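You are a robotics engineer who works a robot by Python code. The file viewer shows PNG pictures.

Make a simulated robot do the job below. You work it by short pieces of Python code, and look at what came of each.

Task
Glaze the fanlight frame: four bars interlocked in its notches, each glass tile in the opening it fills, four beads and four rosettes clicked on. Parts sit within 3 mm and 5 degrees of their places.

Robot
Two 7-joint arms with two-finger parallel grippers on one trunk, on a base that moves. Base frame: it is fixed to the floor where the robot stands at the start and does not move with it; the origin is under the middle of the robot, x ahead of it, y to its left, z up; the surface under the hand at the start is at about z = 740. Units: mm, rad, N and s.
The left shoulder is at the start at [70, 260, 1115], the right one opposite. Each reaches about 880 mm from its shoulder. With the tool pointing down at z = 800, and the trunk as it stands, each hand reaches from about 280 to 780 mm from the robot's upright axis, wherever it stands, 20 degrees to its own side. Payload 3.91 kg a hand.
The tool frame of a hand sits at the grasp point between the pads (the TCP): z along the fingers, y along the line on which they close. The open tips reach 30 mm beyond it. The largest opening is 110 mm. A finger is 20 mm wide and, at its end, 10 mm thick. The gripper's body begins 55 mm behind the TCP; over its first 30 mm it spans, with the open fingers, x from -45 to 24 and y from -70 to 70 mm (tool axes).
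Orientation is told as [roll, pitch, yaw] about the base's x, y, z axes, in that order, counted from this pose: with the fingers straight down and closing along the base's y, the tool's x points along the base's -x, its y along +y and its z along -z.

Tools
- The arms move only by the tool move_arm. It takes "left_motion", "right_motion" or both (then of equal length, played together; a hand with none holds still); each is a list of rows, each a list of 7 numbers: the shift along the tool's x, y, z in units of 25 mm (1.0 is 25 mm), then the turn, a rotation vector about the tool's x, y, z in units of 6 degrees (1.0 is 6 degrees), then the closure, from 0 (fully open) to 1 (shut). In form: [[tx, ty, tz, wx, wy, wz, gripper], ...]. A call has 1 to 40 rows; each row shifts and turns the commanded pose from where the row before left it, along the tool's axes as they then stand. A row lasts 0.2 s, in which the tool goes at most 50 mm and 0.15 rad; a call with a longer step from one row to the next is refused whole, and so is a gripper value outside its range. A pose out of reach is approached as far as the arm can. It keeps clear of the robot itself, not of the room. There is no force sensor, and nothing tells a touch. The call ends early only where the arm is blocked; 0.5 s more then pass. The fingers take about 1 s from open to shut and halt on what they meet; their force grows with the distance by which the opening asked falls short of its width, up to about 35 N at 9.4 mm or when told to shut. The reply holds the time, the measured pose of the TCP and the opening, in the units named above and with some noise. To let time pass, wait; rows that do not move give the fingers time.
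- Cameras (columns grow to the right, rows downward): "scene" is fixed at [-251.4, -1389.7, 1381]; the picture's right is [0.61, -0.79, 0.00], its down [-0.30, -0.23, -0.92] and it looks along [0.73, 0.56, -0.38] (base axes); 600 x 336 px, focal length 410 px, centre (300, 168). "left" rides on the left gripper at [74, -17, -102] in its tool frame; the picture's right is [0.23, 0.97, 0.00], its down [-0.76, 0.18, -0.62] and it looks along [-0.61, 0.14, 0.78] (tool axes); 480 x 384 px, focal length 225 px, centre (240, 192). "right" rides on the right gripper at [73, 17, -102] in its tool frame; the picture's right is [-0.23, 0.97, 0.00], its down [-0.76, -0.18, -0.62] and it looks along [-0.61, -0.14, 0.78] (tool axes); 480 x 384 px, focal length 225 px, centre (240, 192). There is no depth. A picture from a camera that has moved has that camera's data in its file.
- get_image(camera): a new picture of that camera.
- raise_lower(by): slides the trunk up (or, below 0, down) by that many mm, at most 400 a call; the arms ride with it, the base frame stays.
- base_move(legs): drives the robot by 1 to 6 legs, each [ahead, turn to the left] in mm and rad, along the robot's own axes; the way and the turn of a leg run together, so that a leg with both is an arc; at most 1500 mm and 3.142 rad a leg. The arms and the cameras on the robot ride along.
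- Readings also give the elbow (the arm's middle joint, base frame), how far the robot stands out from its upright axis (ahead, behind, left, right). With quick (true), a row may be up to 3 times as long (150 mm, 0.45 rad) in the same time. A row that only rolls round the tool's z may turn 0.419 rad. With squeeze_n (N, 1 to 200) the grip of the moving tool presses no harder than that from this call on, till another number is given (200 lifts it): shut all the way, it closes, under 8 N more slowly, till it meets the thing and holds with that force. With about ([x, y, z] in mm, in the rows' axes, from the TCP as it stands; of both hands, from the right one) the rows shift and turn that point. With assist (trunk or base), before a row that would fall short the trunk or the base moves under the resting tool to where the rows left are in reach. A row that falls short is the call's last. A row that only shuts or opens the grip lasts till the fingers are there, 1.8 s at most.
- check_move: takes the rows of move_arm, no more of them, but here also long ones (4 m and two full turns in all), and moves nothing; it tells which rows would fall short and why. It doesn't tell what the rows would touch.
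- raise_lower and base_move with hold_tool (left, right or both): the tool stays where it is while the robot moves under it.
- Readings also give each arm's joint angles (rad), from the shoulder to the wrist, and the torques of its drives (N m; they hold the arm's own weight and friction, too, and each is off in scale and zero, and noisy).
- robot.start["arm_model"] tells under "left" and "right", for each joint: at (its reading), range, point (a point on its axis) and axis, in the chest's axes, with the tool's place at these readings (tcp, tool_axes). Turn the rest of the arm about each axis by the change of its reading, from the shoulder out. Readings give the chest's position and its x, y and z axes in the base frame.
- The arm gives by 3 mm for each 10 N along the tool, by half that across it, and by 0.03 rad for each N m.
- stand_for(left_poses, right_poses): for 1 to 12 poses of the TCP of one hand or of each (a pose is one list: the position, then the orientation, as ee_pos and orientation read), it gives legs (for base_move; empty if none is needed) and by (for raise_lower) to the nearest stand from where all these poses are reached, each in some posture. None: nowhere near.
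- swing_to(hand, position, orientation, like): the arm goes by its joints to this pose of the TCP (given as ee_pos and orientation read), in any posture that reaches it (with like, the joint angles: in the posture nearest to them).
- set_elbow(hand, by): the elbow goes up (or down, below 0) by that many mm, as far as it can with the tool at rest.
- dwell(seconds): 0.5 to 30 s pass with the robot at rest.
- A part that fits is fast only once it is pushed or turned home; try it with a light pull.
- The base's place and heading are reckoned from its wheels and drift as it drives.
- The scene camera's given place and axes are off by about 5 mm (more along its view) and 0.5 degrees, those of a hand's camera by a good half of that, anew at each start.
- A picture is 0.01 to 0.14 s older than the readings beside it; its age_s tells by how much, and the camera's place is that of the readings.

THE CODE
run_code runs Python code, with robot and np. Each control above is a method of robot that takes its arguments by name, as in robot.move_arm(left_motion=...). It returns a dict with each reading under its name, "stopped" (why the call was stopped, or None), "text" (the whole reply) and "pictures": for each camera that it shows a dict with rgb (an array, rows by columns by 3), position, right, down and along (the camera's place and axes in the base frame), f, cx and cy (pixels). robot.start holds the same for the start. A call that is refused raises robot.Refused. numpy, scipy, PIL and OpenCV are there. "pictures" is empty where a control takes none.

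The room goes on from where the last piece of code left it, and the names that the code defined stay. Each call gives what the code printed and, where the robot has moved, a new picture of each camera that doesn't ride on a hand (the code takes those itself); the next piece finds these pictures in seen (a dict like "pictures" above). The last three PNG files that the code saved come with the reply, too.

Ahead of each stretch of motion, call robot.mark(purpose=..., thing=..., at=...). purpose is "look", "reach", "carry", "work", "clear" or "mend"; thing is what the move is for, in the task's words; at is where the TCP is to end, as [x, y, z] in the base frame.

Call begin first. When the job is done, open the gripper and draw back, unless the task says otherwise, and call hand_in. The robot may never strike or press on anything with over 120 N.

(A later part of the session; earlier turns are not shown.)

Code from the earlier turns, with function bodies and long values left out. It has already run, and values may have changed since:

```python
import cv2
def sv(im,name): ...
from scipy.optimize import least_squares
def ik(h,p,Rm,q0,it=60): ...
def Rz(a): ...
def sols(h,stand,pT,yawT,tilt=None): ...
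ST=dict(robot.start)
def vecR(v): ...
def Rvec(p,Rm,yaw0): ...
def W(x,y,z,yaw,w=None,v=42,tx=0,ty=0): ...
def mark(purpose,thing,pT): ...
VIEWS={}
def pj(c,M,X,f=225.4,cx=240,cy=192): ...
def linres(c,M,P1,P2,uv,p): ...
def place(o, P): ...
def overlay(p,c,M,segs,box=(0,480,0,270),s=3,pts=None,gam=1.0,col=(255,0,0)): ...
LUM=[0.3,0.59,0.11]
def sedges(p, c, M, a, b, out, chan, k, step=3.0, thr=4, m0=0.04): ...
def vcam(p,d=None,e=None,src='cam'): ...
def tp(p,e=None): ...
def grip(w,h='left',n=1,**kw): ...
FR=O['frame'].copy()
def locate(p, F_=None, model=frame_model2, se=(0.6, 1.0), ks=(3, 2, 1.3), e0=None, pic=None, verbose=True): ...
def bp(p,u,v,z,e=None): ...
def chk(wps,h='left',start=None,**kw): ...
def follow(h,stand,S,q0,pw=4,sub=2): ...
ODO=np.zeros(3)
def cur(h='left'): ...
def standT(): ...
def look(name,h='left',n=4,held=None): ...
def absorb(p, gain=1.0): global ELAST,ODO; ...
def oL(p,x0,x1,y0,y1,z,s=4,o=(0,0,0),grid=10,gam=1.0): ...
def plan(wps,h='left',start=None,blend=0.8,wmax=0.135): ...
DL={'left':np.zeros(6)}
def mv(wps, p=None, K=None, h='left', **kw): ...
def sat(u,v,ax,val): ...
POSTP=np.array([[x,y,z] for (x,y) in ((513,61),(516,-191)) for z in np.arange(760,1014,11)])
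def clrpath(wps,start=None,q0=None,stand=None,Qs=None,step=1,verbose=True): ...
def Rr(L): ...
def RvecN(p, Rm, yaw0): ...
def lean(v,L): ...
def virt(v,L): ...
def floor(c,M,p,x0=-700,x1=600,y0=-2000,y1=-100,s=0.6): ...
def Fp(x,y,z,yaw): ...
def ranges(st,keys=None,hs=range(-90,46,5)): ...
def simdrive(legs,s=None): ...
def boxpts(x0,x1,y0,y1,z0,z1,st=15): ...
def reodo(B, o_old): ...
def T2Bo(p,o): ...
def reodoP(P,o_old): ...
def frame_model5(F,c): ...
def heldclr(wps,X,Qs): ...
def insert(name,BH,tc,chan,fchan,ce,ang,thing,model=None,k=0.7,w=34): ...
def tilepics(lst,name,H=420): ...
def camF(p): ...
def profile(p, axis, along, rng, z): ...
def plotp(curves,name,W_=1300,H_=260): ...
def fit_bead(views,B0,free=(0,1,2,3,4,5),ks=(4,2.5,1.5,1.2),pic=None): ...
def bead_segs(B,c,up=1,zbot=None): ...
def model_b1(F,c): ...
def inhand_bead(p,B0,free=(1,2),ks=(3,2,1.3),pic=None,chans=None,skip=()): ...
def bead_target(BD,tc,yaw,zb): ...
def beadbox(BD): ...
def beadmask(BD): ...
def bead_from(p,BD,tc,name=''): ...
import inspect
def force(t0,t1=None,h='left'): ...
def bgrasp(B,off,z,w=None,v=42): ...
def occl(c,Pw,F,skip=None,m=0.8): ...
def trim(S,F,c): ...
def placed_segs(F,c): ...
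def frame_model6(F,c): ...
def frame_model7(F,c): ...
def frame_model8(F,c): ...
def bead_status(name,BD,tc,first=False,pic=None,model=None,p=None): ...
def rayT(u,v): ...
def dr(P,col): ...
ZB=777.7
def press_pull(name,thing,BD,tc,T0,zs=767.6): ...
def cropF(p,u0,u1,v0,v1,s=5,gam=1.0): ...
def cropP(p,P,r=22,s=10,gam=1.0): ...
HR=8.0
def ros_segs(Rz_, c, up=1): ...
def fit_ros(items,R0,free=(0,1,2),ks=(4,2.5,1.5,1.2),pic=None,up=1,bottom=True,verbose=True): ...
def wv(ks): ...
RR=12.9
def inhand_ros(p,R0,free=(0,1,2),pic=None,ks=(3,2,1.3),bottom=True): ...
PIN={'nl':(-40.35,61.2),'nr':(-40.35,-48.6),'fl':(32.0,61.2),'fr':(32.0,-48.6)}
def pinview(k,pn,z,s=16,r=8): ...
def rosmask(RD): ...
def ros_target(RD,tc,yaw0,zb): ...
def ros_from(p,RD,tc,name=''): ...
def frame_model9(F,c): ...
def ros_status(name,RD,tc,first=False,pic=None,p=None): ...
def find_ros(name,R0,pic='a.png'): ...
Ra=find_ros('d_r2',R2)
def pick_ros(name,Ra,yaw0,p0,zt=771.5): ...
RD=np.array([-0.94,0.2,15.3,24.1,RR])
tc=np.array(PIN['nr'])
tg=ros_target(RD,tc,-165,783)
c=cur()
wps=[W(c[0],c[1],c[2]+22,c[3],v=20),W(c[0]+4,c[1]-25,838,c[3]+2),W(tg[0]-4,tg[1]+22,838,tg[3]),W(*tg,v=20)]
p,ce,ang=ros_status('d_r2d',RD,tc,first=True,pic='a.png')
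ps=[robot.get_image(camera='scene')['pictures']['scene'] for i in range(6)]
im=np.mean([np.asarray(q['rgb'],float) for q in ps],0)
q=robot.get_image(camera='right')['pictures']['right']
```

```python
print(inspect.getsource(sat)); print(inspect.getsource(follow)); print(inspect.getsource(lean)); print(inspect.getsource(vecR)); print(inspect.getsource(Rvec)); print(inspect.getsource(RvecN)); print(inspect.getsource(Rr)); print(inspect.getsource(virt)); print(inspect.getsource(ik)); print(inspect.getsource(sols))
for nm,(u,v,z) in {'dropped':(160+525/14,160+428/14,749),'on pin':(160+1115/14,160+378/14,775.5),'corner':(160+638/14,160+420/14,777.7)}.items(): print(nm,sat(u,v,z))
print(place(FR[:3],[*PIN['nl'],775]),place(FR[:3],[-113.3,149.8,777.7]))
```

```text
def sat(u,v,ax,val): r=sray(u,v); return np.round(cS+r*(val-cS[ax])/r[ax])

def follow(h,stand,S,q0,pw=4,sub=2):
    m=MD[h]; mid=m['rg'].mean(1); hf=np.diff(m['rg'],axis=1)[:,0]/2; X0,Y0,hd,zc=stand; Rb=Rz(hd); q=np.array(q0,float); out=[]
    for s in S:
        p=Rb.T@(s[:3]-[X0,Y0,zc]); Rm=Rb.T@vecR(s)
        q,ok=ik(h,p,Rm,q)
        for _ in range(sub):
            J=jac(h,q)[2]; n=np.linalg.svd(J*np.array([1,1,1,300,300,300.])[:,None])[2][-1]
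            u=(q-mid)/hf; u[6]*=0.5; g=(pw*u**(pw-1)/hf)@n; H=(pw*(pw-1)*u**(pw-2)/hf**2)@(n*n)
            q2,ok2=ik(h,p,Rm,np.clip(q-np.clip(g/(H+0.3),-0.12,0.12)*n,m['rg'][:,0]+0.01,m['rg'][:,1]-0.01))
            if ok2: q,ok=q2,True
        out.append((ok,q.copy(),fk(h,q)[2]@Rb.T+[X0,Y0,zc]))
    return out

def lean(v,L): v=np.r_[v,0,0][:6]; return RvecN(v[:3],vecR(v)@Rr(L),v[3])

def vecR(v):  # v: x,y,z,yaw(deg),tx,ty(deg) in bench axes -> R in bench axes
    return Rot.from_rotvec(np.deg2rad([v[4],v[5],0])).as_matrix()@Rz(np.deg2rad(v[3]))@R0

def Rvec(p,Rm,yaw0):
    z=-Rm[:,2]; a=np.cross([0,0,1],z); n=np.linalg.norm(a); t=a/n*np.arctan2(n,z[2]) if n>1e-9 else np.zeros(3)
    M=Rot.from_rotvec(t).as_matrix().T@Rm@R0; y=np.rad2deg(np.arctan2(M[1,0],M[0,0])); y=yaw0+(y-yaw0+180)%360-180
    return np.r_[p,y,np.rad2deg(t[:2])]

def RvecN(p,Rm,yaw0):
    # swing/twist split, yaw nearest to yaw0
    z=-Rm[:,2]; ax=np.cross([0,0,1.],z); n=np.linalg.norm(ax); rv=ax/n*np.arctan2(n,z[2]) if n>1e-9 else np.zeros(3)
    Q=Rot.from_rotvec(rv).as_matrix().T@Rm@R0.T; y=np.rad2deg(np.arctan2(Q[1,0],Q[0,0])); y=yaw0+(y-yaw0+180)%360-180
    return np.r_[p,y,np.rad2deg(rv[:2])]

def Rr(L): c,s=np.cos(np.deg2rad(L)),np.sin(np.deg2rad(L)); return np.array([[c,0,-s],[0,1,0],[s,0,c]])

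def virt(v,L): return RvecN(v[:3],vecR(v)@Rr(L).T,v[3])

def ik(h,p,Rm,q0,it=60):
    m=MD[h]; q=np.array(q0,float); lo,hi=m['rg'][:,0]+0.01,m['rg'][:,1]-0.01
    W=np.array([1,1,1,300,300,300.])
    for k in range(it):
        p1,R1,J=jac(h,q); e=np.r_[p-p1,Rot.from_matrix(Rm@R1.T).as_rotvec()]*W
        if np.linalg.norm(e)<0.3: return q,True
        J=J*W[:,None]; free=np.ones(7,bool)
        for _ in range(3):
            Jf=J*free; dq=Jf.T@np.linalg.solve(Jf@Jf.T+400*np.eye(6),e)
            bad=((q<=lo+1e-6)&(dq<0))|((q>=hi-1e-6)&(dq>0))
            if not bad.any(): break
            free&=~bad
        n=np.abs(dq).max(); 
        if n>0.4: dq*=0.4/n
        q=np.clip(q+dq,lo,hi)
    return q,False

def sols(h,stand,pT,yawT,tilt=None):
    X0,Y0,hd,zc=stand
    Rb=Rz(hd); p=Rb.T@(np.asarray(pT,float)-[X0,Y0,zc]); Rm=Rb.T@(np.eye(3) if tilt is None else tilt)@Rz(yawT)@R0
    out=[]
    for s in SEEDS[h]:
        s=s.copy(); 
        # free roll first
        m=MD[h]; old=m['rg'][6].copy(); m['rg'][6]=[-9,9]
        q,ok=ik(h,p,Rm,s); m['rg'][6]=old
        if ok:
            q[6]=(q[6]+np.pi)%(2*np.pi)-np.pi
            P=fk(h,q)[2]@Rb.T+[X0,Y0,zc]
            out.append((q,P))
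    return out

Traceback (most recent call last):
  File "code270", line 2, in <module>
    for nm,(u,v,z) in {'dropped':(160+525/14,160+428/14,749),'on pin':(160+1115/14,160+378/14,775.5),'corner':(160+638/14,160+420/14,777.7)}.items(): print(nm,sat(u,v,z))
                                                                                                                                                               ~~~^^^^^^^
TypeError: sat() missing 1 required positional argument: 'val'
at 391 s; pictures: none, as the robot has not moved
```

```python
for nm,(u,v,z) in {'dropped':(160+525/14,160+428/14,749),'on pin':(160+1115/14,160+378/14,775.5),'corner':(160+638/14,160+420/14,777.7)}.items(): print(nm,sat(u,v,2,z))
print(place(FR[:3],[*PIN['nl'],775]),place(FR[:3],[-113.3,149.8,777.7]))
print(ST['left_joint angles'],standT(),ST['trunk travel left (down, up)'])
sv(np.hstack([oL(VIEWS[k],420,620,-470,-200,738.1,s=3,grid=20) for k in ['d_r2']]),'a.png')
sv(cv2.resize(im[90:260,60:300].astype(np.uint8),None,fx=6,fy=6,interpolation=cv2.INTER_CUBIC),'b.png')
```

```text
dropped [ 500. -403.  749.]
on pin [ 546. -553.  776.]
corner [ 470. -466.  778.]
[ 534.93 -546.71  775.  ] [ 460.78 -459.11  777.7 ]
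[1.602, 0.82, -1.977, 1.929, -1.201, -0.113, -0.466] (np.float64(174.17487743542677), np.float64(-1095.486833289151), np.float64(0.25922598958645693), 1170.3) [-679.0, 261.0]
at 391 s; pictures: a.png, b.png
```

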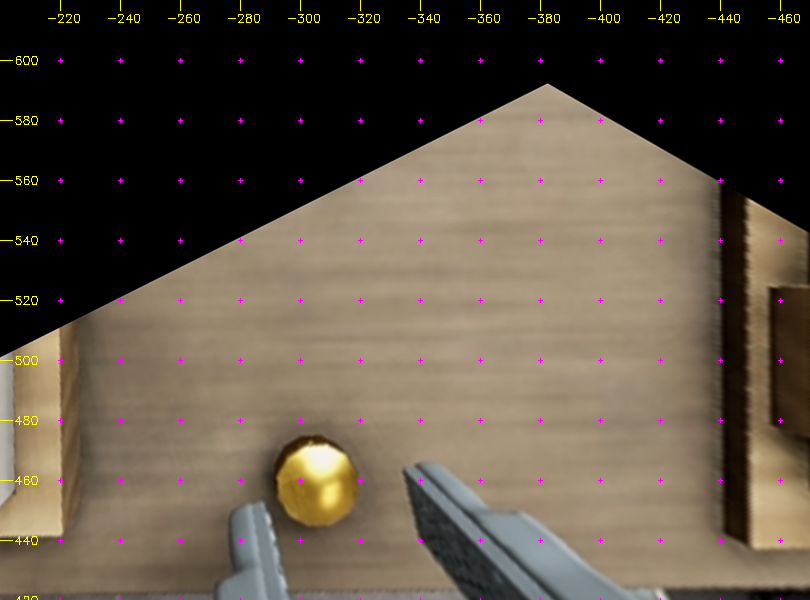

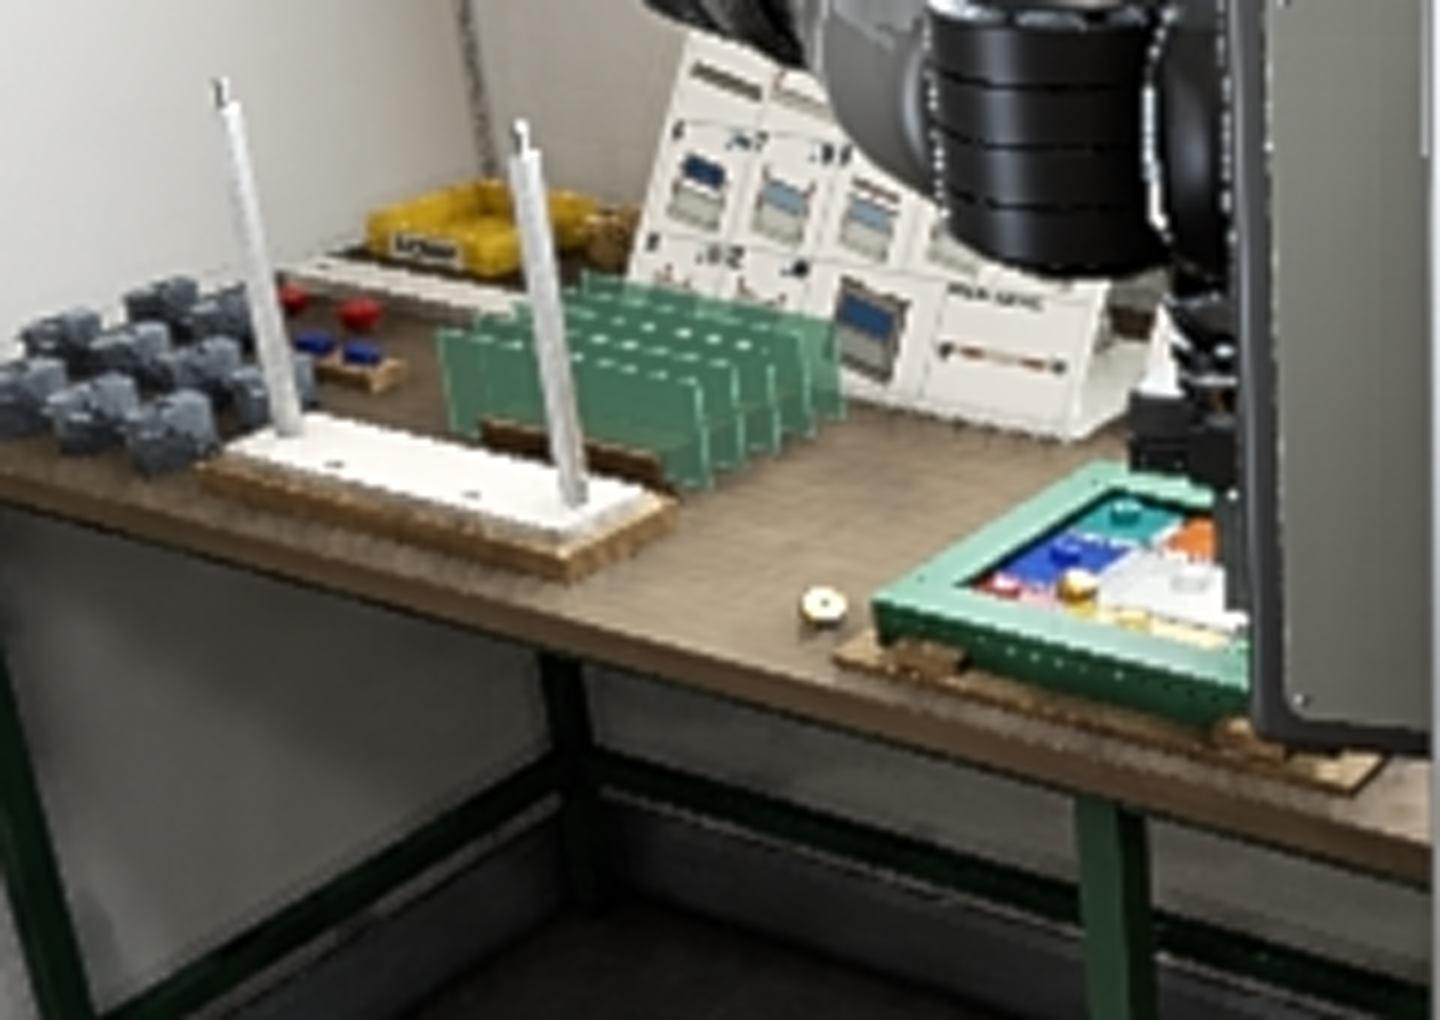

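```python
def tpose(C,psi,L,roll=0,cc=(-4,0,27)):
    # hand pointing along heading psi, L from the vertical, camera up (roll 0) or down (roll +-180); C = where the tool point cc is to be
    s,c=np.sin(np.deg2rad(L)),np.cos(np.deg2rad(L)); h=np.array([np.cos(np.deg2rad(psi)),np.sin(np.deg2rad(psi)),0])
    z=h*s+np.array([0,0,-c]); x=h*c+np.array([0,0,s]); Rm=np.c_[x,np.cross(z,x),z]@Rz(np.deg2rad(roll))
    return RvecN(np.array(C,float)-Rm@np.array(cc,float),Rm,psi-180-roll)
c=cur(); st=standT(); C1=np.array([490,-396.5,745.])
for hd in (15,25,35,45):
  for psi in (0,15):
    s2=(st[0],st[1],np.deg2rad(hd),st[3]); a=tpose(C1+[0,0,80],psi,20); b=tpose(C1,psi,68); b2=tpose(C1+[0,0,50],psi,66); d=tpose([505,-385,800],psi+10,64,-180); e=tpose([505,-385,753],psi+10,64,-180)
    S=np.vstack([np.linspace(a,b,10),np.linspace(b,b2,3),np.linspace(b2,d,12),np.linspace(d,e,3)])
    o=follow('left',s2,np.vstack([np.linspace(c,a,8),S]),ST['left_joint angles'])[8:]
    print(hd,psi,'bad',[i for i,x in enumerate(o) if not x[0]],'pick',o[9][1].round(2),o[9][2][3].round(),'rel',o[-1][1].round(2),o[-1][2][3].round())
print(b,e)
```

```text
15 0 bad [] pick [ 0.01  1.32 -0.94  1.41  0.51  0.28 -1.82] [ 100. -472. 1054.] rel [ 0.05  1.35 -0.95  1.52  0.43  0.01  1.36] [ 103. -469. 1063.]
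15 15 bad [] pick [-0.02  1.32 -0.96  1.58  0.61 -0.1  -1.81] [  96. -474. 1052.] rel [ 0.04  1.31 -0.94  1.66  0.5  -0.36  1.37] [ 103. -473. 1051.]
25 0 bad [] pick [ 0.26  1.12 -0.8   1.36  0.03  0.31 -2.08] [  50. -501.  998.] rel [ 0.23  1.09 -0.69  1.46 -0.04  0.03  1.09] [  50. -505.  990.]
25 15 bad [] pick [ 0.2   1.12 -0.82  1.54  0.22 -0.06 -2.  ] [  40. -506.  992.] rel [ 0.21  1.07 -0.74  1.6   0.14 -0.33  1.15] [  50. -512.  978.]
35 0 bad [] pick [ 0.54  0.9  -0.86  1.23 -0.25  0.3  -2.25] [  43. -527.  963.] rel [ 0.47  0.84 -0.67  1.32 -0.32  0.01  0.89] [  46. -540.  943.]
35 15 bad [] pick [ 0.41  0.88 -0.78  1.42 -0.06 -0.05 -2.18] [  24. -544.  943.] rel [ 0.36  0.77 -0.59  1.47 -0.15 -0.32  0.91] [  40. -565.  915.]
45 0 bad [] pick [ 0.78  0.66 -1.03  1.02 -0.36  0.35 -2.33] [  55. -547.  959.] rel [ 0.71  0.62 -0.84  1.12 -0.4   0.05  0.81] [  57. -561.  940.]
45 15 bad [] pick [ 0.63  0.66 -0.89  1.25 -0.19 -0.02 -2.26] [  29. -570.  928.] rel [ 0.58  0.58 -0.75  1.3  -0.21 -0.29  0.84] [  48. -587.  909.]
[ 467.27 -402.59  758.82 -165.     17.6   -65.68] [ 481.42 -396.    761.24   25.     27.05  -58.  ]
at 391 s; pictures: none, as the robot has not moved
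```

```python
def back_(v,d): v=np.array(v,float).copy(); v[:3]-=vecR(v)[:,2]*d; return v
def V(v,w=None,vel=42): return dict(v6=np.array(v,float),w=w,v=vel)
c=cur(); absorb(VIEWS['d_r2d']); c=cur()
lk=back_(tpose(C1,6,36),62); print(lk)
wps=[W(c[0],c[1]+10,845,c[3],w=44,v=25),V(np.r_[480,-500,855,lk[3],lk[4]*0.5,lk[5]*0.5]),V(lk,vel=25)]
o=clrpath(wps,Qs={'post':POSTP}); print(chk(wps+[V(back_(tpose(C1,6,68),25)),V(tpose(C1,6,68))]))
mark('mend','rosette 2 (dropped, lying socket-up)',tpose(C1,6,68))
DL['left']=np.zeros(6)
r=mv(wps,extra=1)
p=look('d_r2e',n=6); print(tp(p))
sv(overlay(p,*vcam(p,None,None,'avg'),[s[:2] for s in frame_model8(FR,vcam(p,None,None,'avg')[0])]),'a.png')
sv(np.hstack([cropP(p,C1,r=35,s=10),cropP(p,C1,r=35,s=10,gam=0.55)]),'b.png')
```

```text
[ 441.19 -401.63  819.35 -174.      3.76  -35.8 ]
bad [] maxq2 1.63 margin [1.23, 0.94, 0.49, 0.51, 0.27, 1.77, 1.39] wall 819
   {'post': [316, 269, 240, 207, 170]} end q [0.3, 1.63, -0.92, 1.78, -0.32, -0.06, -1.61] P [[99, -454, 1173], [284, -414, 1036], [330, -413, 973]]
(17, 'every row is in reach')
rows 13 err [-0.09, 2.14, 1.15, -0.24, 0.03, 0.19]
left t 394.1 T [ 441.11 -399.49  820.5  -174.24    3.79  -35.61] w 43.5 q [1.466, 1.621, -2.002, 1.773, -0.417, -0.061, -1.66] elb [  87. -460. 1158.] chest 1170.3
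[ 440.31 -399.36  820.82 -174.26    3.81  -35.63]
at 394 s; pictures: scene, a.png, b.png
```

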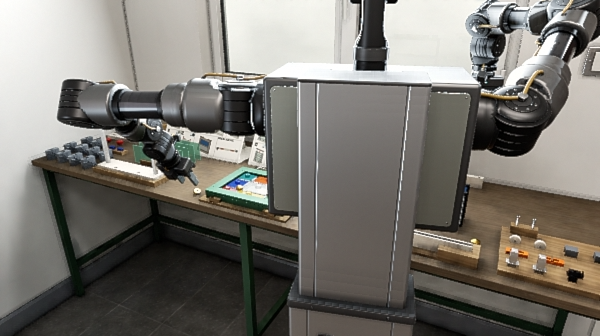

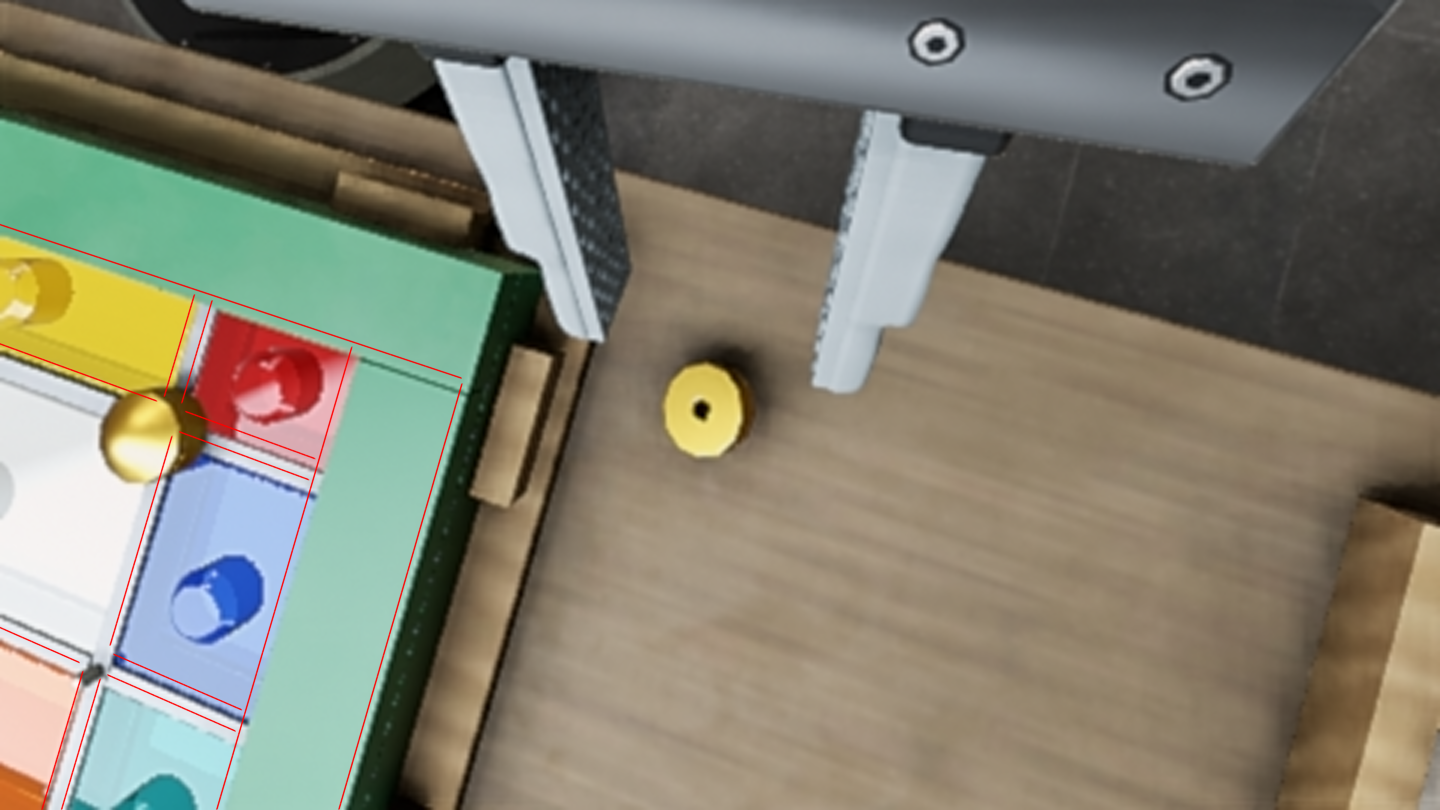

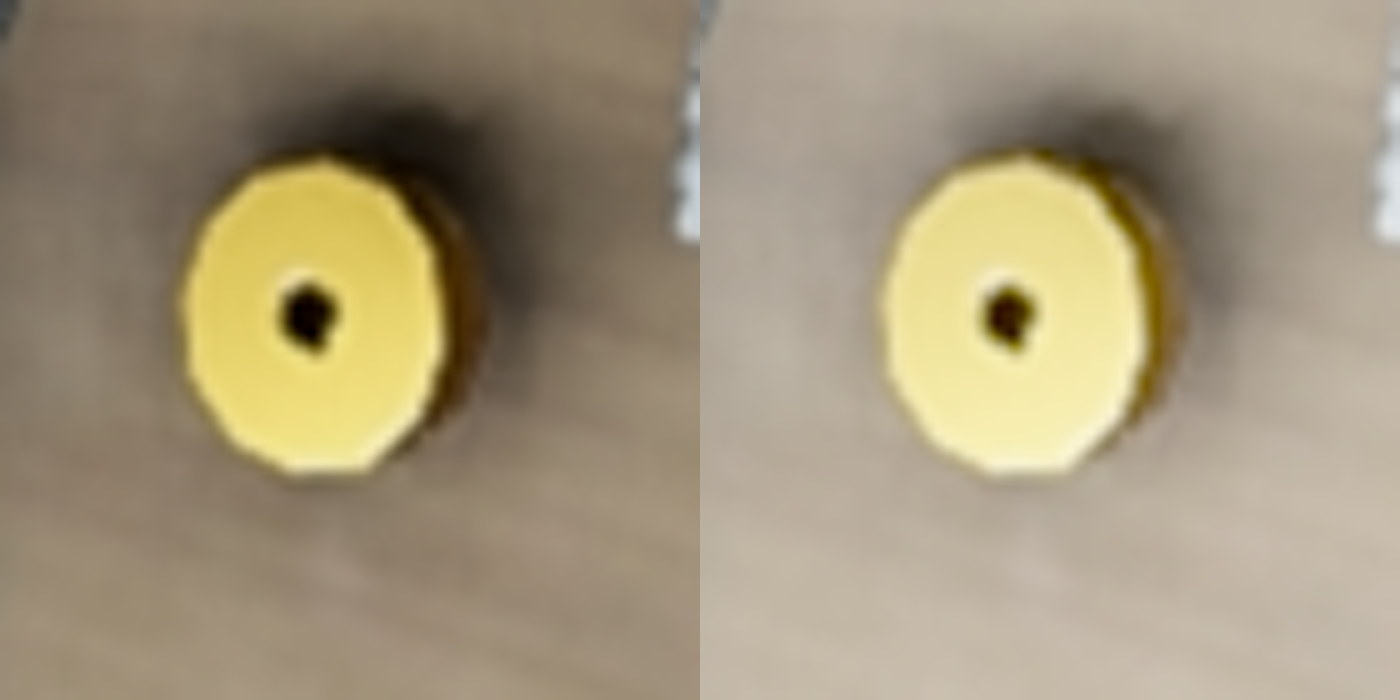

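```python
p=VIEWS['d_r2e']
locate(p,se=(5,5,3,4,4,8),ks=(5,3,2,1.5),model=frame_model9,pic='a.png')
def disc_segs(D,c):
    # D: centre of the flat face x,y,z; azimuth toward which its normal leans, tilt, spin of a vertex from the low side (deg)
    az,ti,sp=np.deg2rad(D[3:6]); h=np.array([np.cos(az),np.sin(az),0]); n=h*np.sin(ti)+[0,0,np.cos(ti)]; u=h*np.cos(ti)-[0,0,np.sin(ti)]; w=np.cross(n,u); S=[]
    for i in range(12):
        a0,a1=sp+np.deg2rad(30*i),sp+np.deg2rad(30*i+30); am=(a0+a1)/2; o=u*np.cos(am)+w*np.sin(am)
        P=lambda a,d: D[:3]+RR*(u*np.cos(a)+w*np.sin(a))-n*d
        vis=(c-P(am,0))@o/np.linalg.norm(c-D[:3])
        S.append((P(a0,0),P(a1,0),o,LUM)); S.append((P(a0,HR),P(a1,HR),o,[1,0,-1] if vis>0.25 else None))
    return S,n,u,w
def fit_disc(items,D0,free=range(6),ks=(3,2,1.5,1.2),pic=None,wall=True):
    D=np.array(D0,float); free=list(free)
    for kk in ks:
        U=[[sedges(p,c,M,s[0],s[1],s[2],s[3],kk,step=0.8,thr=3,m0=0.1) if s[3] is not None and (wall or j%2==0) else np.zeros((0,2)) for j,s in enumerate(disc_segs(D,c)[0])] for p,c,M in items]
        def f(x):
            Dx=D.copy(); Dx[free]=x
            return np.concatenate([linres(c,M,s[0],s[1],u,p)*(1 if j%2==0 else 0.5) for (p,c,M),Uk in zip(items,U) for j,(s,u) in enumerate(zip(disc_segs(Dx,c)[0],Uk)) if len(u)]+[(x-np.array(D0)[free])*0.005])
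        s_=least_squares(f,D[free],loss='soft_l1',f_scale=0.25); D[free]=s_.x
    print('disc',D,'n',len(s_.fun),'rms',round(float(np.sqrt(np.mean(s_.fun**2))),3))
    if pic:
        ims=[]
        for (p,c,M),Uk in zip(items,U):
            uv=pj(c,M,D[None,:3],p['f'],p['cx'],p['cy'])[0]; u0=int(np.clip(uv[0]-35,0,410)); v0=int(np.clip(uv[1]-35,0,314))
            ims.append(overlay(p,c,M,[s[:2] for s in disc_segs(D,c)[0] if s[3] is not None],box=(u0,u0+70,v0,v0+70),s=10,pts=np.vstack(Uk),gam=0.6))
        sv(np.hstack(ims),pic)
    return D
P=bp(p,480-702/3,270-410/3,750); print(P)
for az in (-90,-70):
  for sp in (0,15):
    D=fit_disc(wv(['d_r2e']),[*P,az,28,sp])
D=fit_disc(wv(['d_r2e']),[*P,-75,28,15],pic='b.png')
```

```text
locate e [-3.54 -2.22  0.94  2.31  2.85  2.01] sd [0.22 0.25 0.48 1.52 1.62 1.18] n 241 med|r| 0.1
[ 484.29 -401.69  750.  ]
disc [ 483.52 -401.33  753.15  -92.54   22.2    12.24] n 114 rms 0.185
disc [ 483.52 -401.33  753.17  -92.49   22.22   15.75] n 112 rms 0.152
disc [ 483.52 -401.33  753.18  -92.47   22.23   15.71] n 112 rms 0.152
disc [ 483.51 -401.33  753.2   -92.45   22.24   45.66] n 112 rms 0.152
disc [ 483.53 -401.33  753.12  -92.34   22.22   43.97] n 113 rms 0.167
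at 394 s; pictures: a.png, b.png
```

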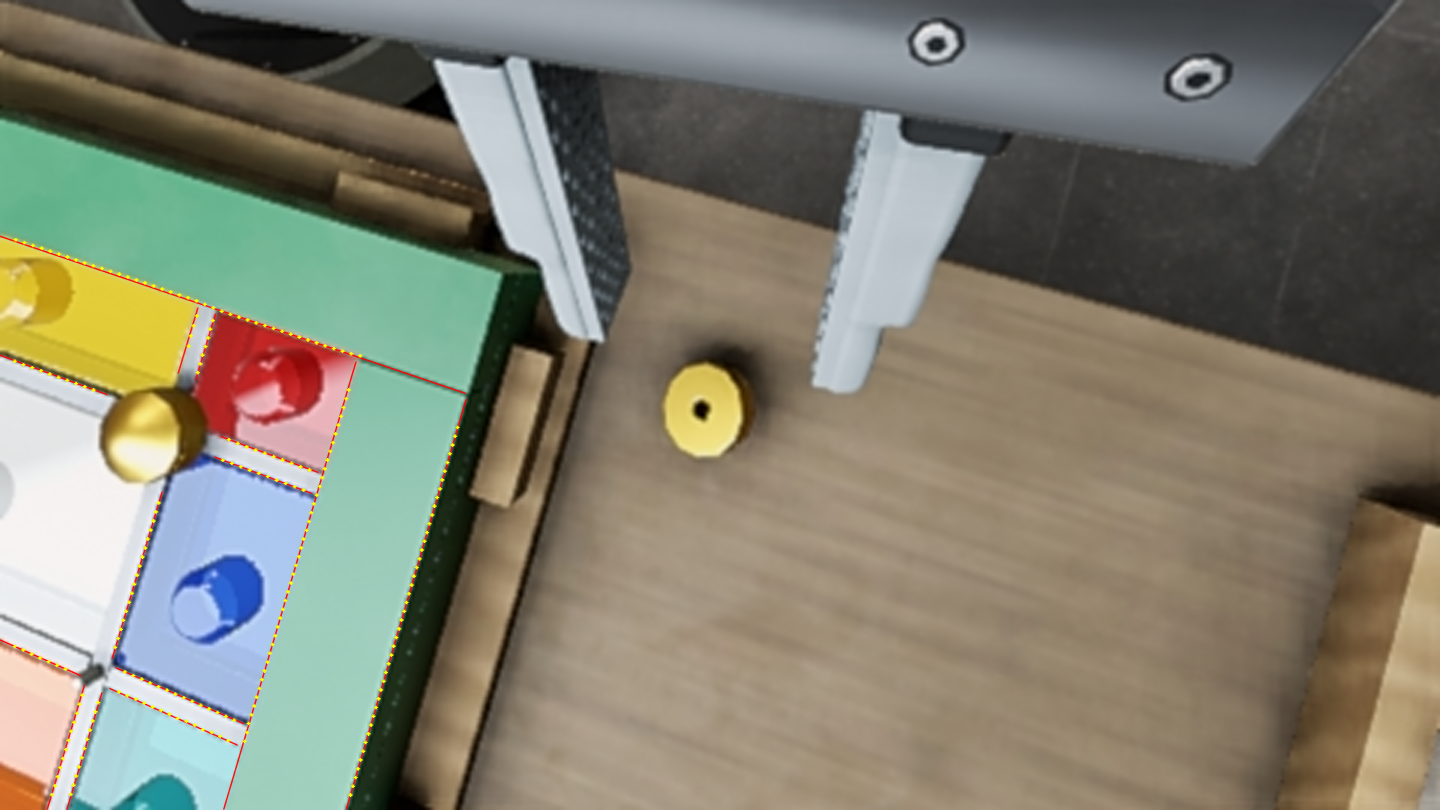

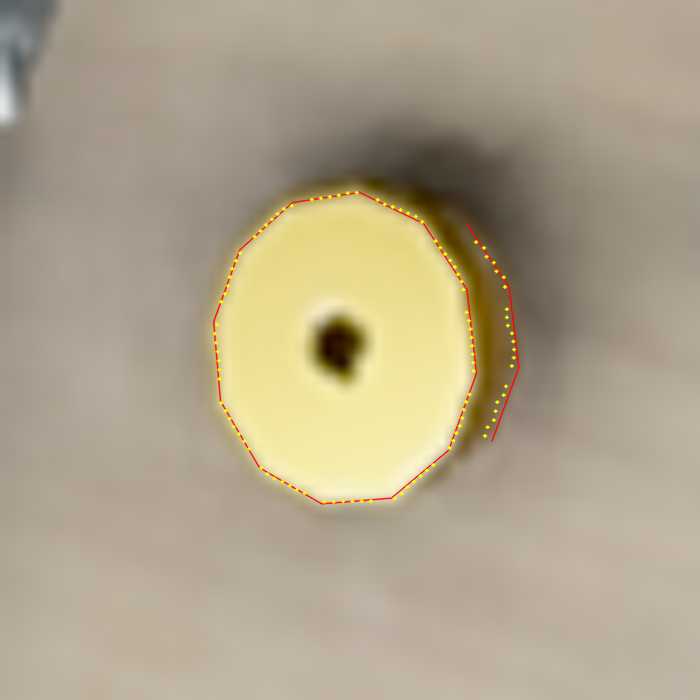

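```python
absorb(VIEWS['d_r2e']); print(ODO)
p=VIEWS['d_r2e']; D=fit_disc(wv(['d_r2e']),[484.2,-401.7,750.2,-92.4,22.2,15],free=(0,1,3,4,5)); n=disc_segs(D,np.zeros(3))[1]; C1=D[:3]-4*n; print(C1)
CC=(3.5,0,26.9); AZ=-92.4
def pk(C,az=AZ,L=28): v=tpose(C,az,L,-180,CC); v[3]=az+(v[3]-az+180)%360-180; return v
pick=pk(C1); pre=back_(pick,32); print(pick,pre)
c=cur()
wps=[V(np.r_[470,-395,822,-135,-12,-18],w=40,vel=25),V(pre,vel=20)]
BASEP=boxpts(440,590,-228,100,738,772) if False else np.array([[x,-228,z] for x in np.linspace(440,590,11) for z in (745,772)])
FRP=np.array([place(FR[:3],[x,150,777.7]) for x in np.linspace(-113,113,24)]+[place(FR[:3],[-113,y,777.7]) for y in np.linspace(-150,150,24)])
EDGE=np.array([[424,y,z] for y in np.linspace(-520,-250,55) for z in (738,715)])
Q_={'post':POSTP,'base':BASEP,'frame':FRP,'edge':EDGE}
o=clrpath(wps+[V(pick,vel=10)],Qs=Q_); print(chk(wps+[V(pick,vel=10)]))
def rl(C,L=82,psi=0): v=tpose(C,psi,L,0,CC); return v
flip=[V(pk(C1+[0,4,30]),vel=12),V(rl([490,-375,795],L=45,psi=10)*1,vel=20),V(rl([488,-368,775]),vel=15),V(rl([487,-365,755]),vel=8)]
for w in flip: print(w['v6'])
o2=clrpath(flip,start=pick,q0=o[-1][1],Qs=Q_)
rows,S=plan(flip,'left',pick); print(len(rows)); print(np.array([s[:3]+vecR(s)@CC for s in S]).round())
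print(chk(wps+[V(pick,vel=10)]+flip))
```

```text
[-0.05 36.39 -5.6 ]
disc [ 484.22 -401.56  750.2   -95.5    20.48   18.23] n 111 rms 0.198
[ 484.35 -400.17  746.45]
[ 484.75 -390.64  771.85  -92.4   -27.98    1.17] [ 485.38 -375.63  800.1   -92.4   -27.98    1.17]
bad [14, 15] maxq2 1.62 margin [1.42, 0.95, 0.01, 0.45, 0.32, 0.72, 1.35] wall 703
   {'post': [297, 105, 58, 66, 40], 'base': [373, 209, 133, 102, 38], 'frame': [268, 195, 175, 86, 82], 'edge': [299, 222, 162, 84, 60]} end q [1.43, 0.81, -2.56, 0.6, -0.82, 1.22, -0.22] P [[365, -506, 1108], [502, -353, 996], [488, -302, 940]]
(18, 'every row is in reach')
[ 484.75 -386.64  801.85  -92.4   -27.98    1.17]
[ 468.83 -378.73  811.55 -170.      7.81  -44.32]
[ 460.87 -368.    775.28 -180.      0.    -82.  ]
[ 459.87 -365.    755.28 -180.      0.    -82.  ]
bad [] maxq2 1.55 margin [1.02, 1.02, 0.01, 0.52, 0.38, 0.76, 1.13] wall 709
   {'post': [297, 110, 62, 70, 49], 'base': [377, 209, 133, 102, 38], 'frame': [279, 195, 158, 79, 62], 'edge': [310, 174, 108, 14, 25]} end q [-0.12, 1.09, -0.57, 1.1, 0.54, 0.64, -1.87] P [[93, -512, 977], [212, -409, 804], [272, -365, 782]]
25
[[ 484. -400.  746.]
 [ 484. -400.  748.]
 [ 484. -399.  756.]
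 [ 484. -397.  768.]
 [ 485. -396.  776.]
 [ 485. -394.  777.]
 [ 486. -392.  778.]
 [ 487. -390.  779.]
 [ 488. -388.  780.]
 [ 488. -386.  781.]
 [ 489. -385.  783.]
 [ 489. -383.  784.]
 [ 490. -381.  786.]
 [ 490. -380.  788.]
 [ 490. -378.  790.]
 [ 490. -377.  792.]
 [ 490. -375.  794.]
 [ 490. -374.  791.]
 [ 491. -373.  787.]
 [ 490. -371.  783.]
 [ 490. -370.  780.]
 [ 488. -368.  776.]
 [ 488. -367.  769.]
 [ 487. -366.  761.]
 [ 487. -365.  756.]
 [ 487. -365.  755.]]
(41, 'every row is in reach')
at 394 s; pictures: scene
```

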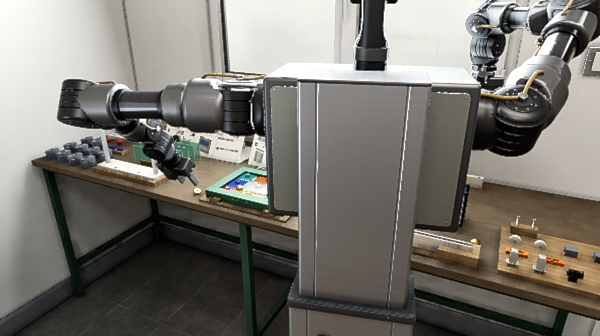

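```python
CC=(2.5,0,27.0); AZ=-93.5
def pk(C,az=None,L=23):
    az=AZ if az is None else az; v=tpose(C,az,L,-180,CC); v[3]=az+(v[3]-az+180)%360-180; return v
pick=pk(C1); pre=back_(pick,28)
wps=[V(np.r_[470,-395,820,-135,-10,-18],w=40,vel=25),V(pre,vel=20)]
o=clrpath(wps+[V(pick,vel=10)],Qs=Q_)
mark('mend','rosette 2: grip it by its level diameter to turn it over',pick)
r=mv(wps,p=VIEWS['d_r2e'],extra=1)
p=look('d_r2f',n=6); print(tp(p))
c_,M_=vcam(p,None,None,'avg')
sv(overlay(p,c_,M_,[s[:2] for s in frame_model8(FR,c_)]+[s[:2] for s in disc_segs(D,c_)[0]]),'a.png')
sv(np.hstack([cropP(p,C1,r=35,s=10),cropP(p,C1,r=35,s=10,gam=0.55)]),'b.png')
```

```text
bad [] maxq2 1.62 margin [1.42, 0.95, 0.07, 0.68, 0.32, 0.97, 1.35] wall 719
   {'post': [299, 114, 72, 80, 49], 'base': [386, 224, 147, 111, 47], 'frame': [298, 205, 170, 82, 76], 'edge': [327, 236, 169, 87, 72]} end q [1.48, 0.86, -2.44, 0.71, -0.95, 0.99, -0.3] P [[355, -497, 1124], [506, -360, 1010], [489, -318, 947]]
rows 15 err [0.09, -1.48, 0.64, 0.12, -0.2, 0.07]
left t 397.4 T [ 485.61 -382.5   798.7   -93.38  -23.16    1.48] w 39.6 q [1.463, 0.791, -2.457, 0.506, -1.155, 1.122, -0.513] elb [ 378. -512. 1112.] chest 1168.2
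[ 486.05 -381.18  799.32  -93.36  -23.17    1.5 ]
at 397 s; pictures: scene, a.png, b.png
```

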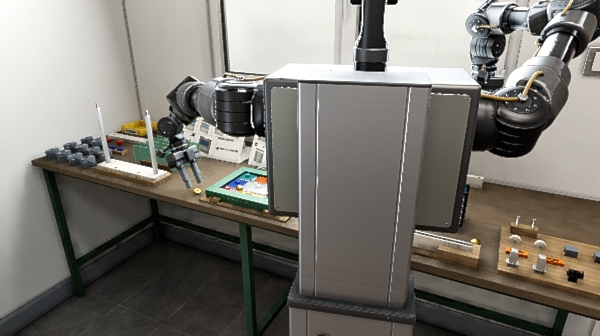

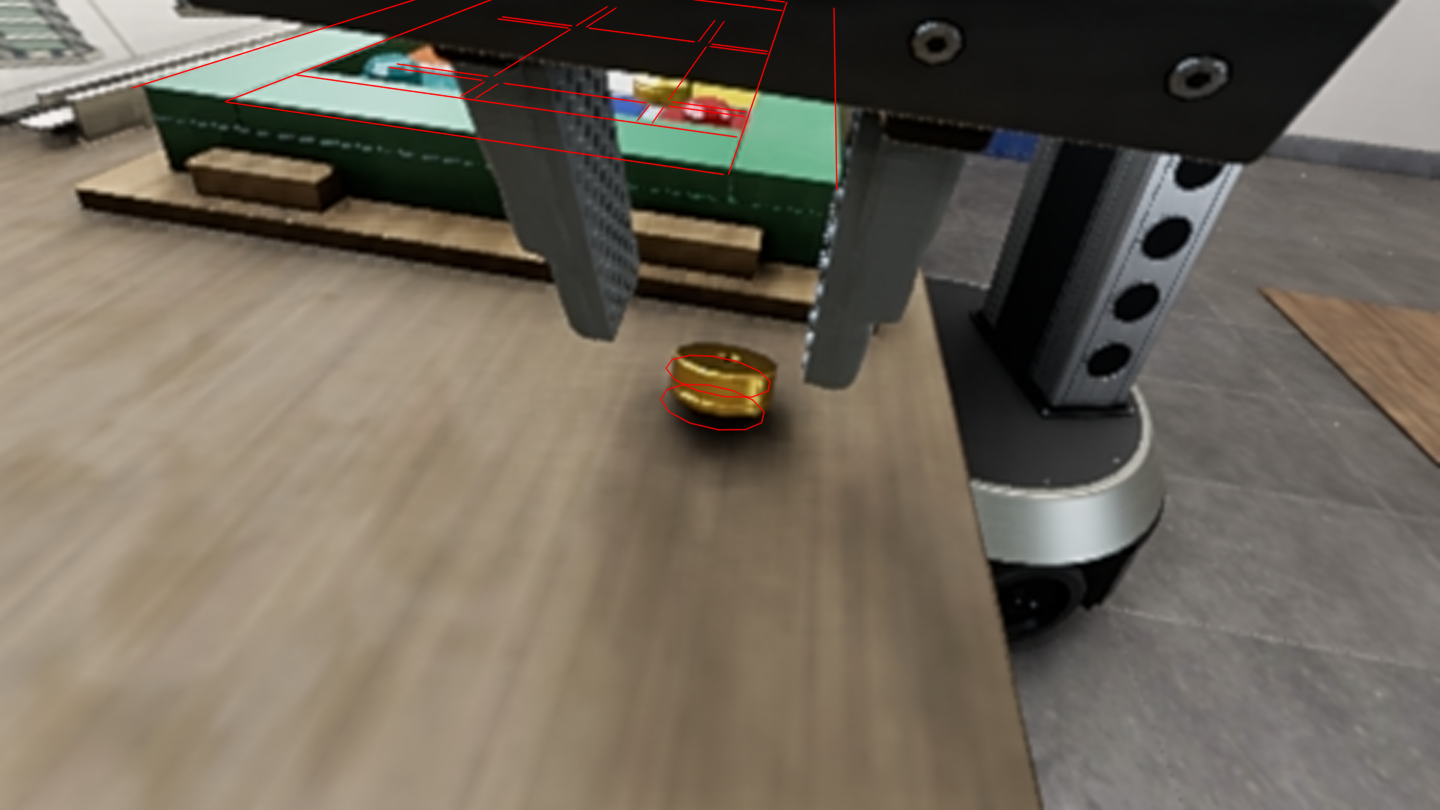

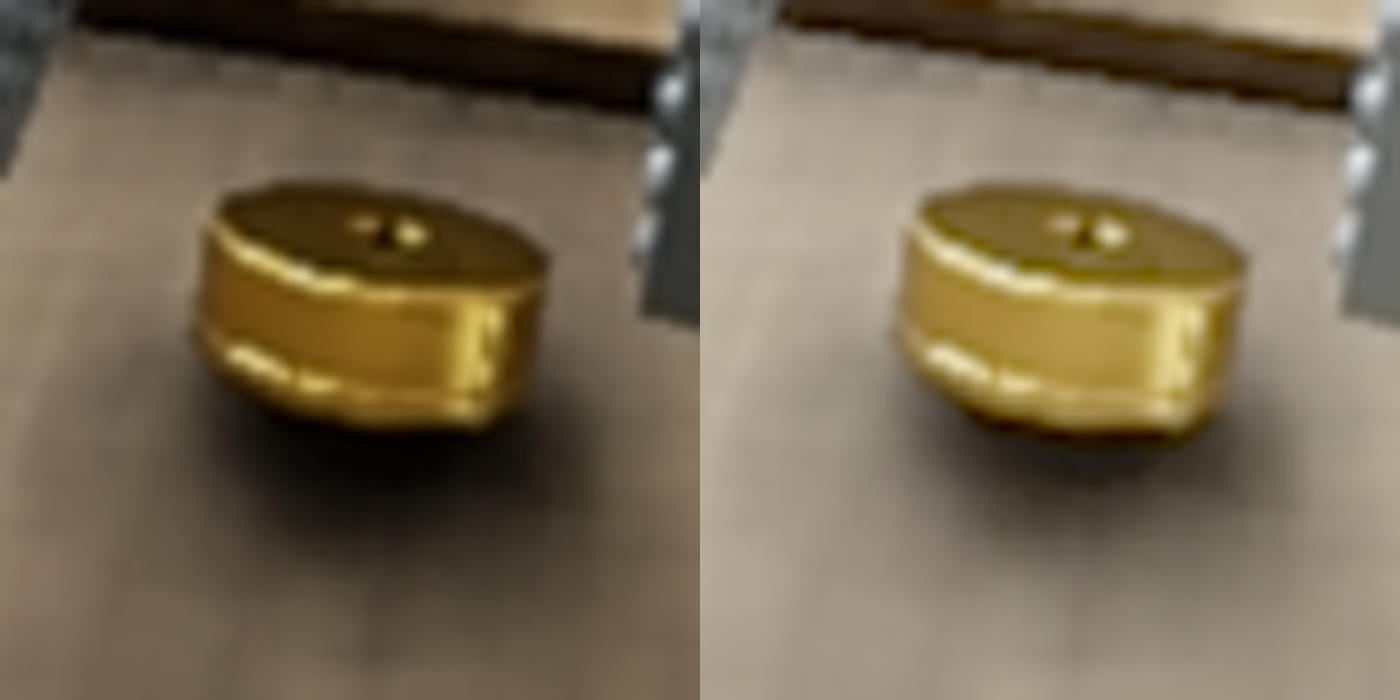

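```python
p=VIEWS['d_r2f']; c_,M_=vcam(p,None,None,'avg'); uv=pj(c_,M_,C1[None],p['f'],p['cx'],p['cy'])[0]; uf=np.array([int(uv[0])-35+70-38.5,int(uv[1])-35+70-23.3])
def bead_edges_model(F,c):
    S=placed_segs(F,c); Rm=Rz(np.deg2rad(F[2]))
    S.append((place(F[:3],[-113,149.8,ZB]),place(F[:3],[-83,149.8,ZB]),Rm@[0,1.,0],LUM)); S.append((place(F[:3],[83,150.1,ZB]),place(F[:3],[112,150.1,ZB]),Rm@[0,1.,0],LUM))
    return S
locate(p,se=(2,2,2,3,3,4),ks=(3,2,1.5),model=bead_edges_model,pic='a.png')
q=VIEWS['d_r2e']; ce_,Me_=vcam(q,None,q['e'],'avg'); ue=pj(ce_,Me_,D[None,:3],q['f'],q['cx'],q['cy'])[0]
def tri_rays(L_):
    A=np.zeros((3,3)); b=np.zeros(3)
    for c,r in L_:
        r=r/np.linalg.norm(r); P=np.eye(3)-np.outer(r,r); A+=P; b+=P@c
    X=np.linalg.solve(A,b); return X,[float(np.linalg.norm(np.cross(X-c,r/np.linalg.norm(r)))) for c,r in L_]
for e in (None,p['e']):
    c_,M_=vcam(p,None,e,'avg')
    print(tri_rays([(c_,M_@[(uf[0]-240)/225,(uf[1]-192)/225,1]),(ce_,Me_@[(ue[0]-240)/225,(ue[1]-192)/225,1])]))
print(tp(p,p['e']))
```

```text
locate e [ 1.31  0.74 -1.71  1.52 -3.49  0.33] sd [0.55 0.82 0.47 2.71 1.48 3.23] n 69 med|r| 0.12
(array([ 482.69, -400.95,  756.35]), [0.13698825823140037, 0.13698825823146088])
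(array([ 483.81, -401.28,  753.52]), [0.3023593098982259, 0.302359309898364])
[ 487.36 -380.44  797.61  -93.38  -23.08    1.31]
at 397 s; pictures: a.png
```

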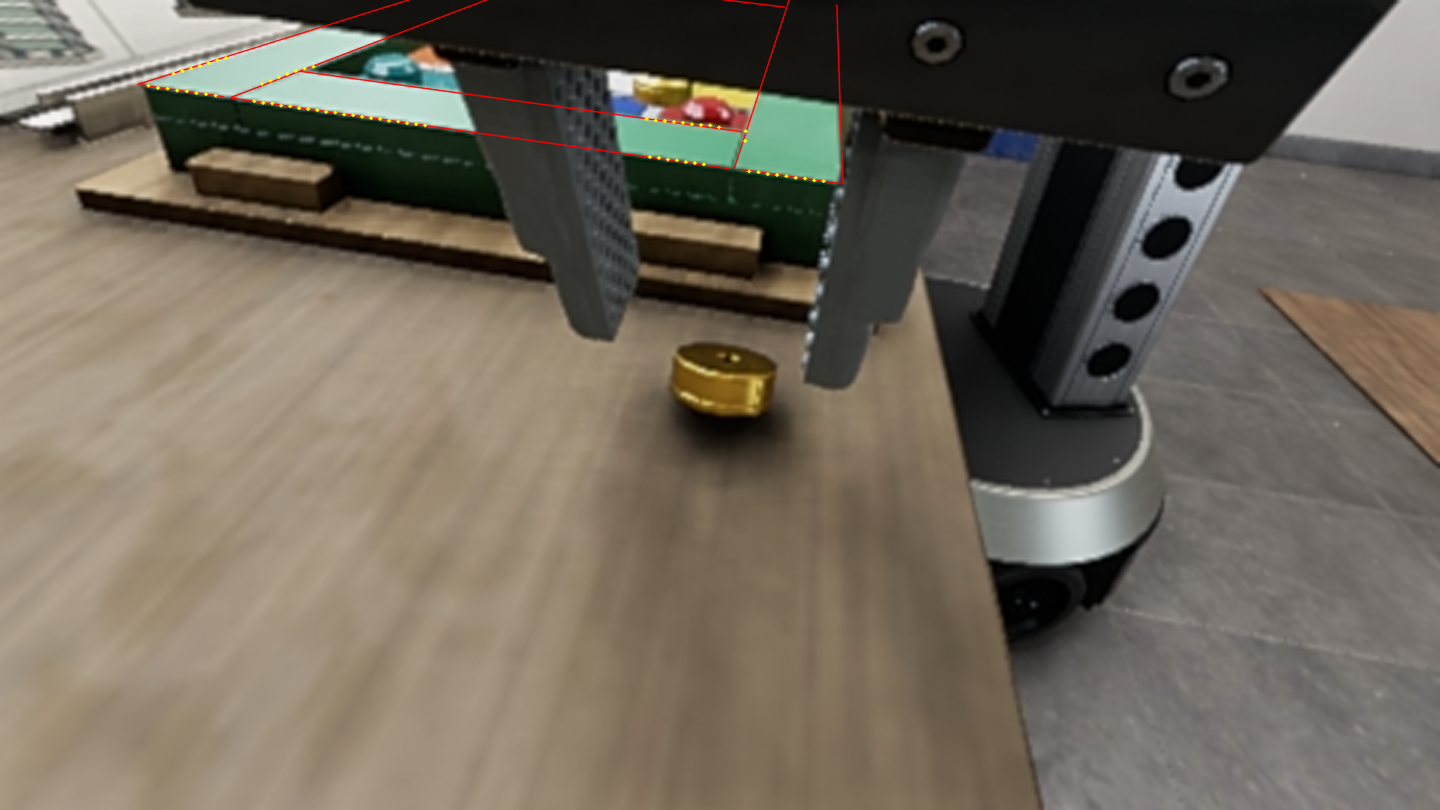

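```python
D=np.array([483.7,-401.3,753.3,-93.0,22.2,15]); n=disc_segs(D,np.zeros(3))[1]; C1=D[:3]-4.2*n; CC=(-1.0,0,26.0); AZ=-93.0
pick=pk(C1); print(C1,pick,DL)
r=mv([V(back_(pick,12),vel=10),V(pick,vel=8)],p=VIEWS['d_r2f'],extra=1)
p=look('d_r2g',n=6)
locate(p,se=(2,2,2,3,3,4),ks=(3,2,1.5),model=bead_edges_model,e0=VIEWS['d_r2f']['e'])
v=tp(p,p['e']); print(v,'rosette in tool',(C1-v[:3])@vecR(v),'corner z',(v[:3]+vecR(v)@[10,0,31.5])[2])
c_,M_=vcam(p,None,p['e'],'avg')
sv(overlay(p,c_,M_,[s[:2] for s in bead_edges_model(FR,c_)]+[s[:2] for s in disc_segs(D,c_)[0]]),'a.png')
sv(np.hstack([cropP(p,C1,r=45,s=8),cropP(p,C1,r=45,s=8,gam=0.55)]),'b.png')
```

```text
[ 483.78 -399.72  749.41] [ 484.36 -388.65  772.95  -93.    -22.97    1.2 ] {'left': array([-0.06,  1.04, -0.45, -0.08,  0.14, -0.05])}
rows 6 err [0.04, -2.81, 1.15, -0.04, -0.2, 0.13]
left t 398.9 T [ 484.4  -391.46  774.1   -93.04  -23.17    1.34] w 39.6 q [1.403, 0.808, -2.325, 0.524, -1.169, 1.019, -0.515] elb [ 370. -510. 1103.] chest 1168.2
locate e [ 0.69  1.08 -0.64 -0.02  0.08  0.98] sd [1.63 1.4  0.7  2.97 2.84 3.72] n 13 med|r| 0.03
[ 484.51 -389.59  773.88  -92.97  -23.18    1.31] rosette in tool [ 0.32 -0.16 26.49] corner z 740.9915863395862
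at 399 s; pictures: scene, a.png, b.png
```

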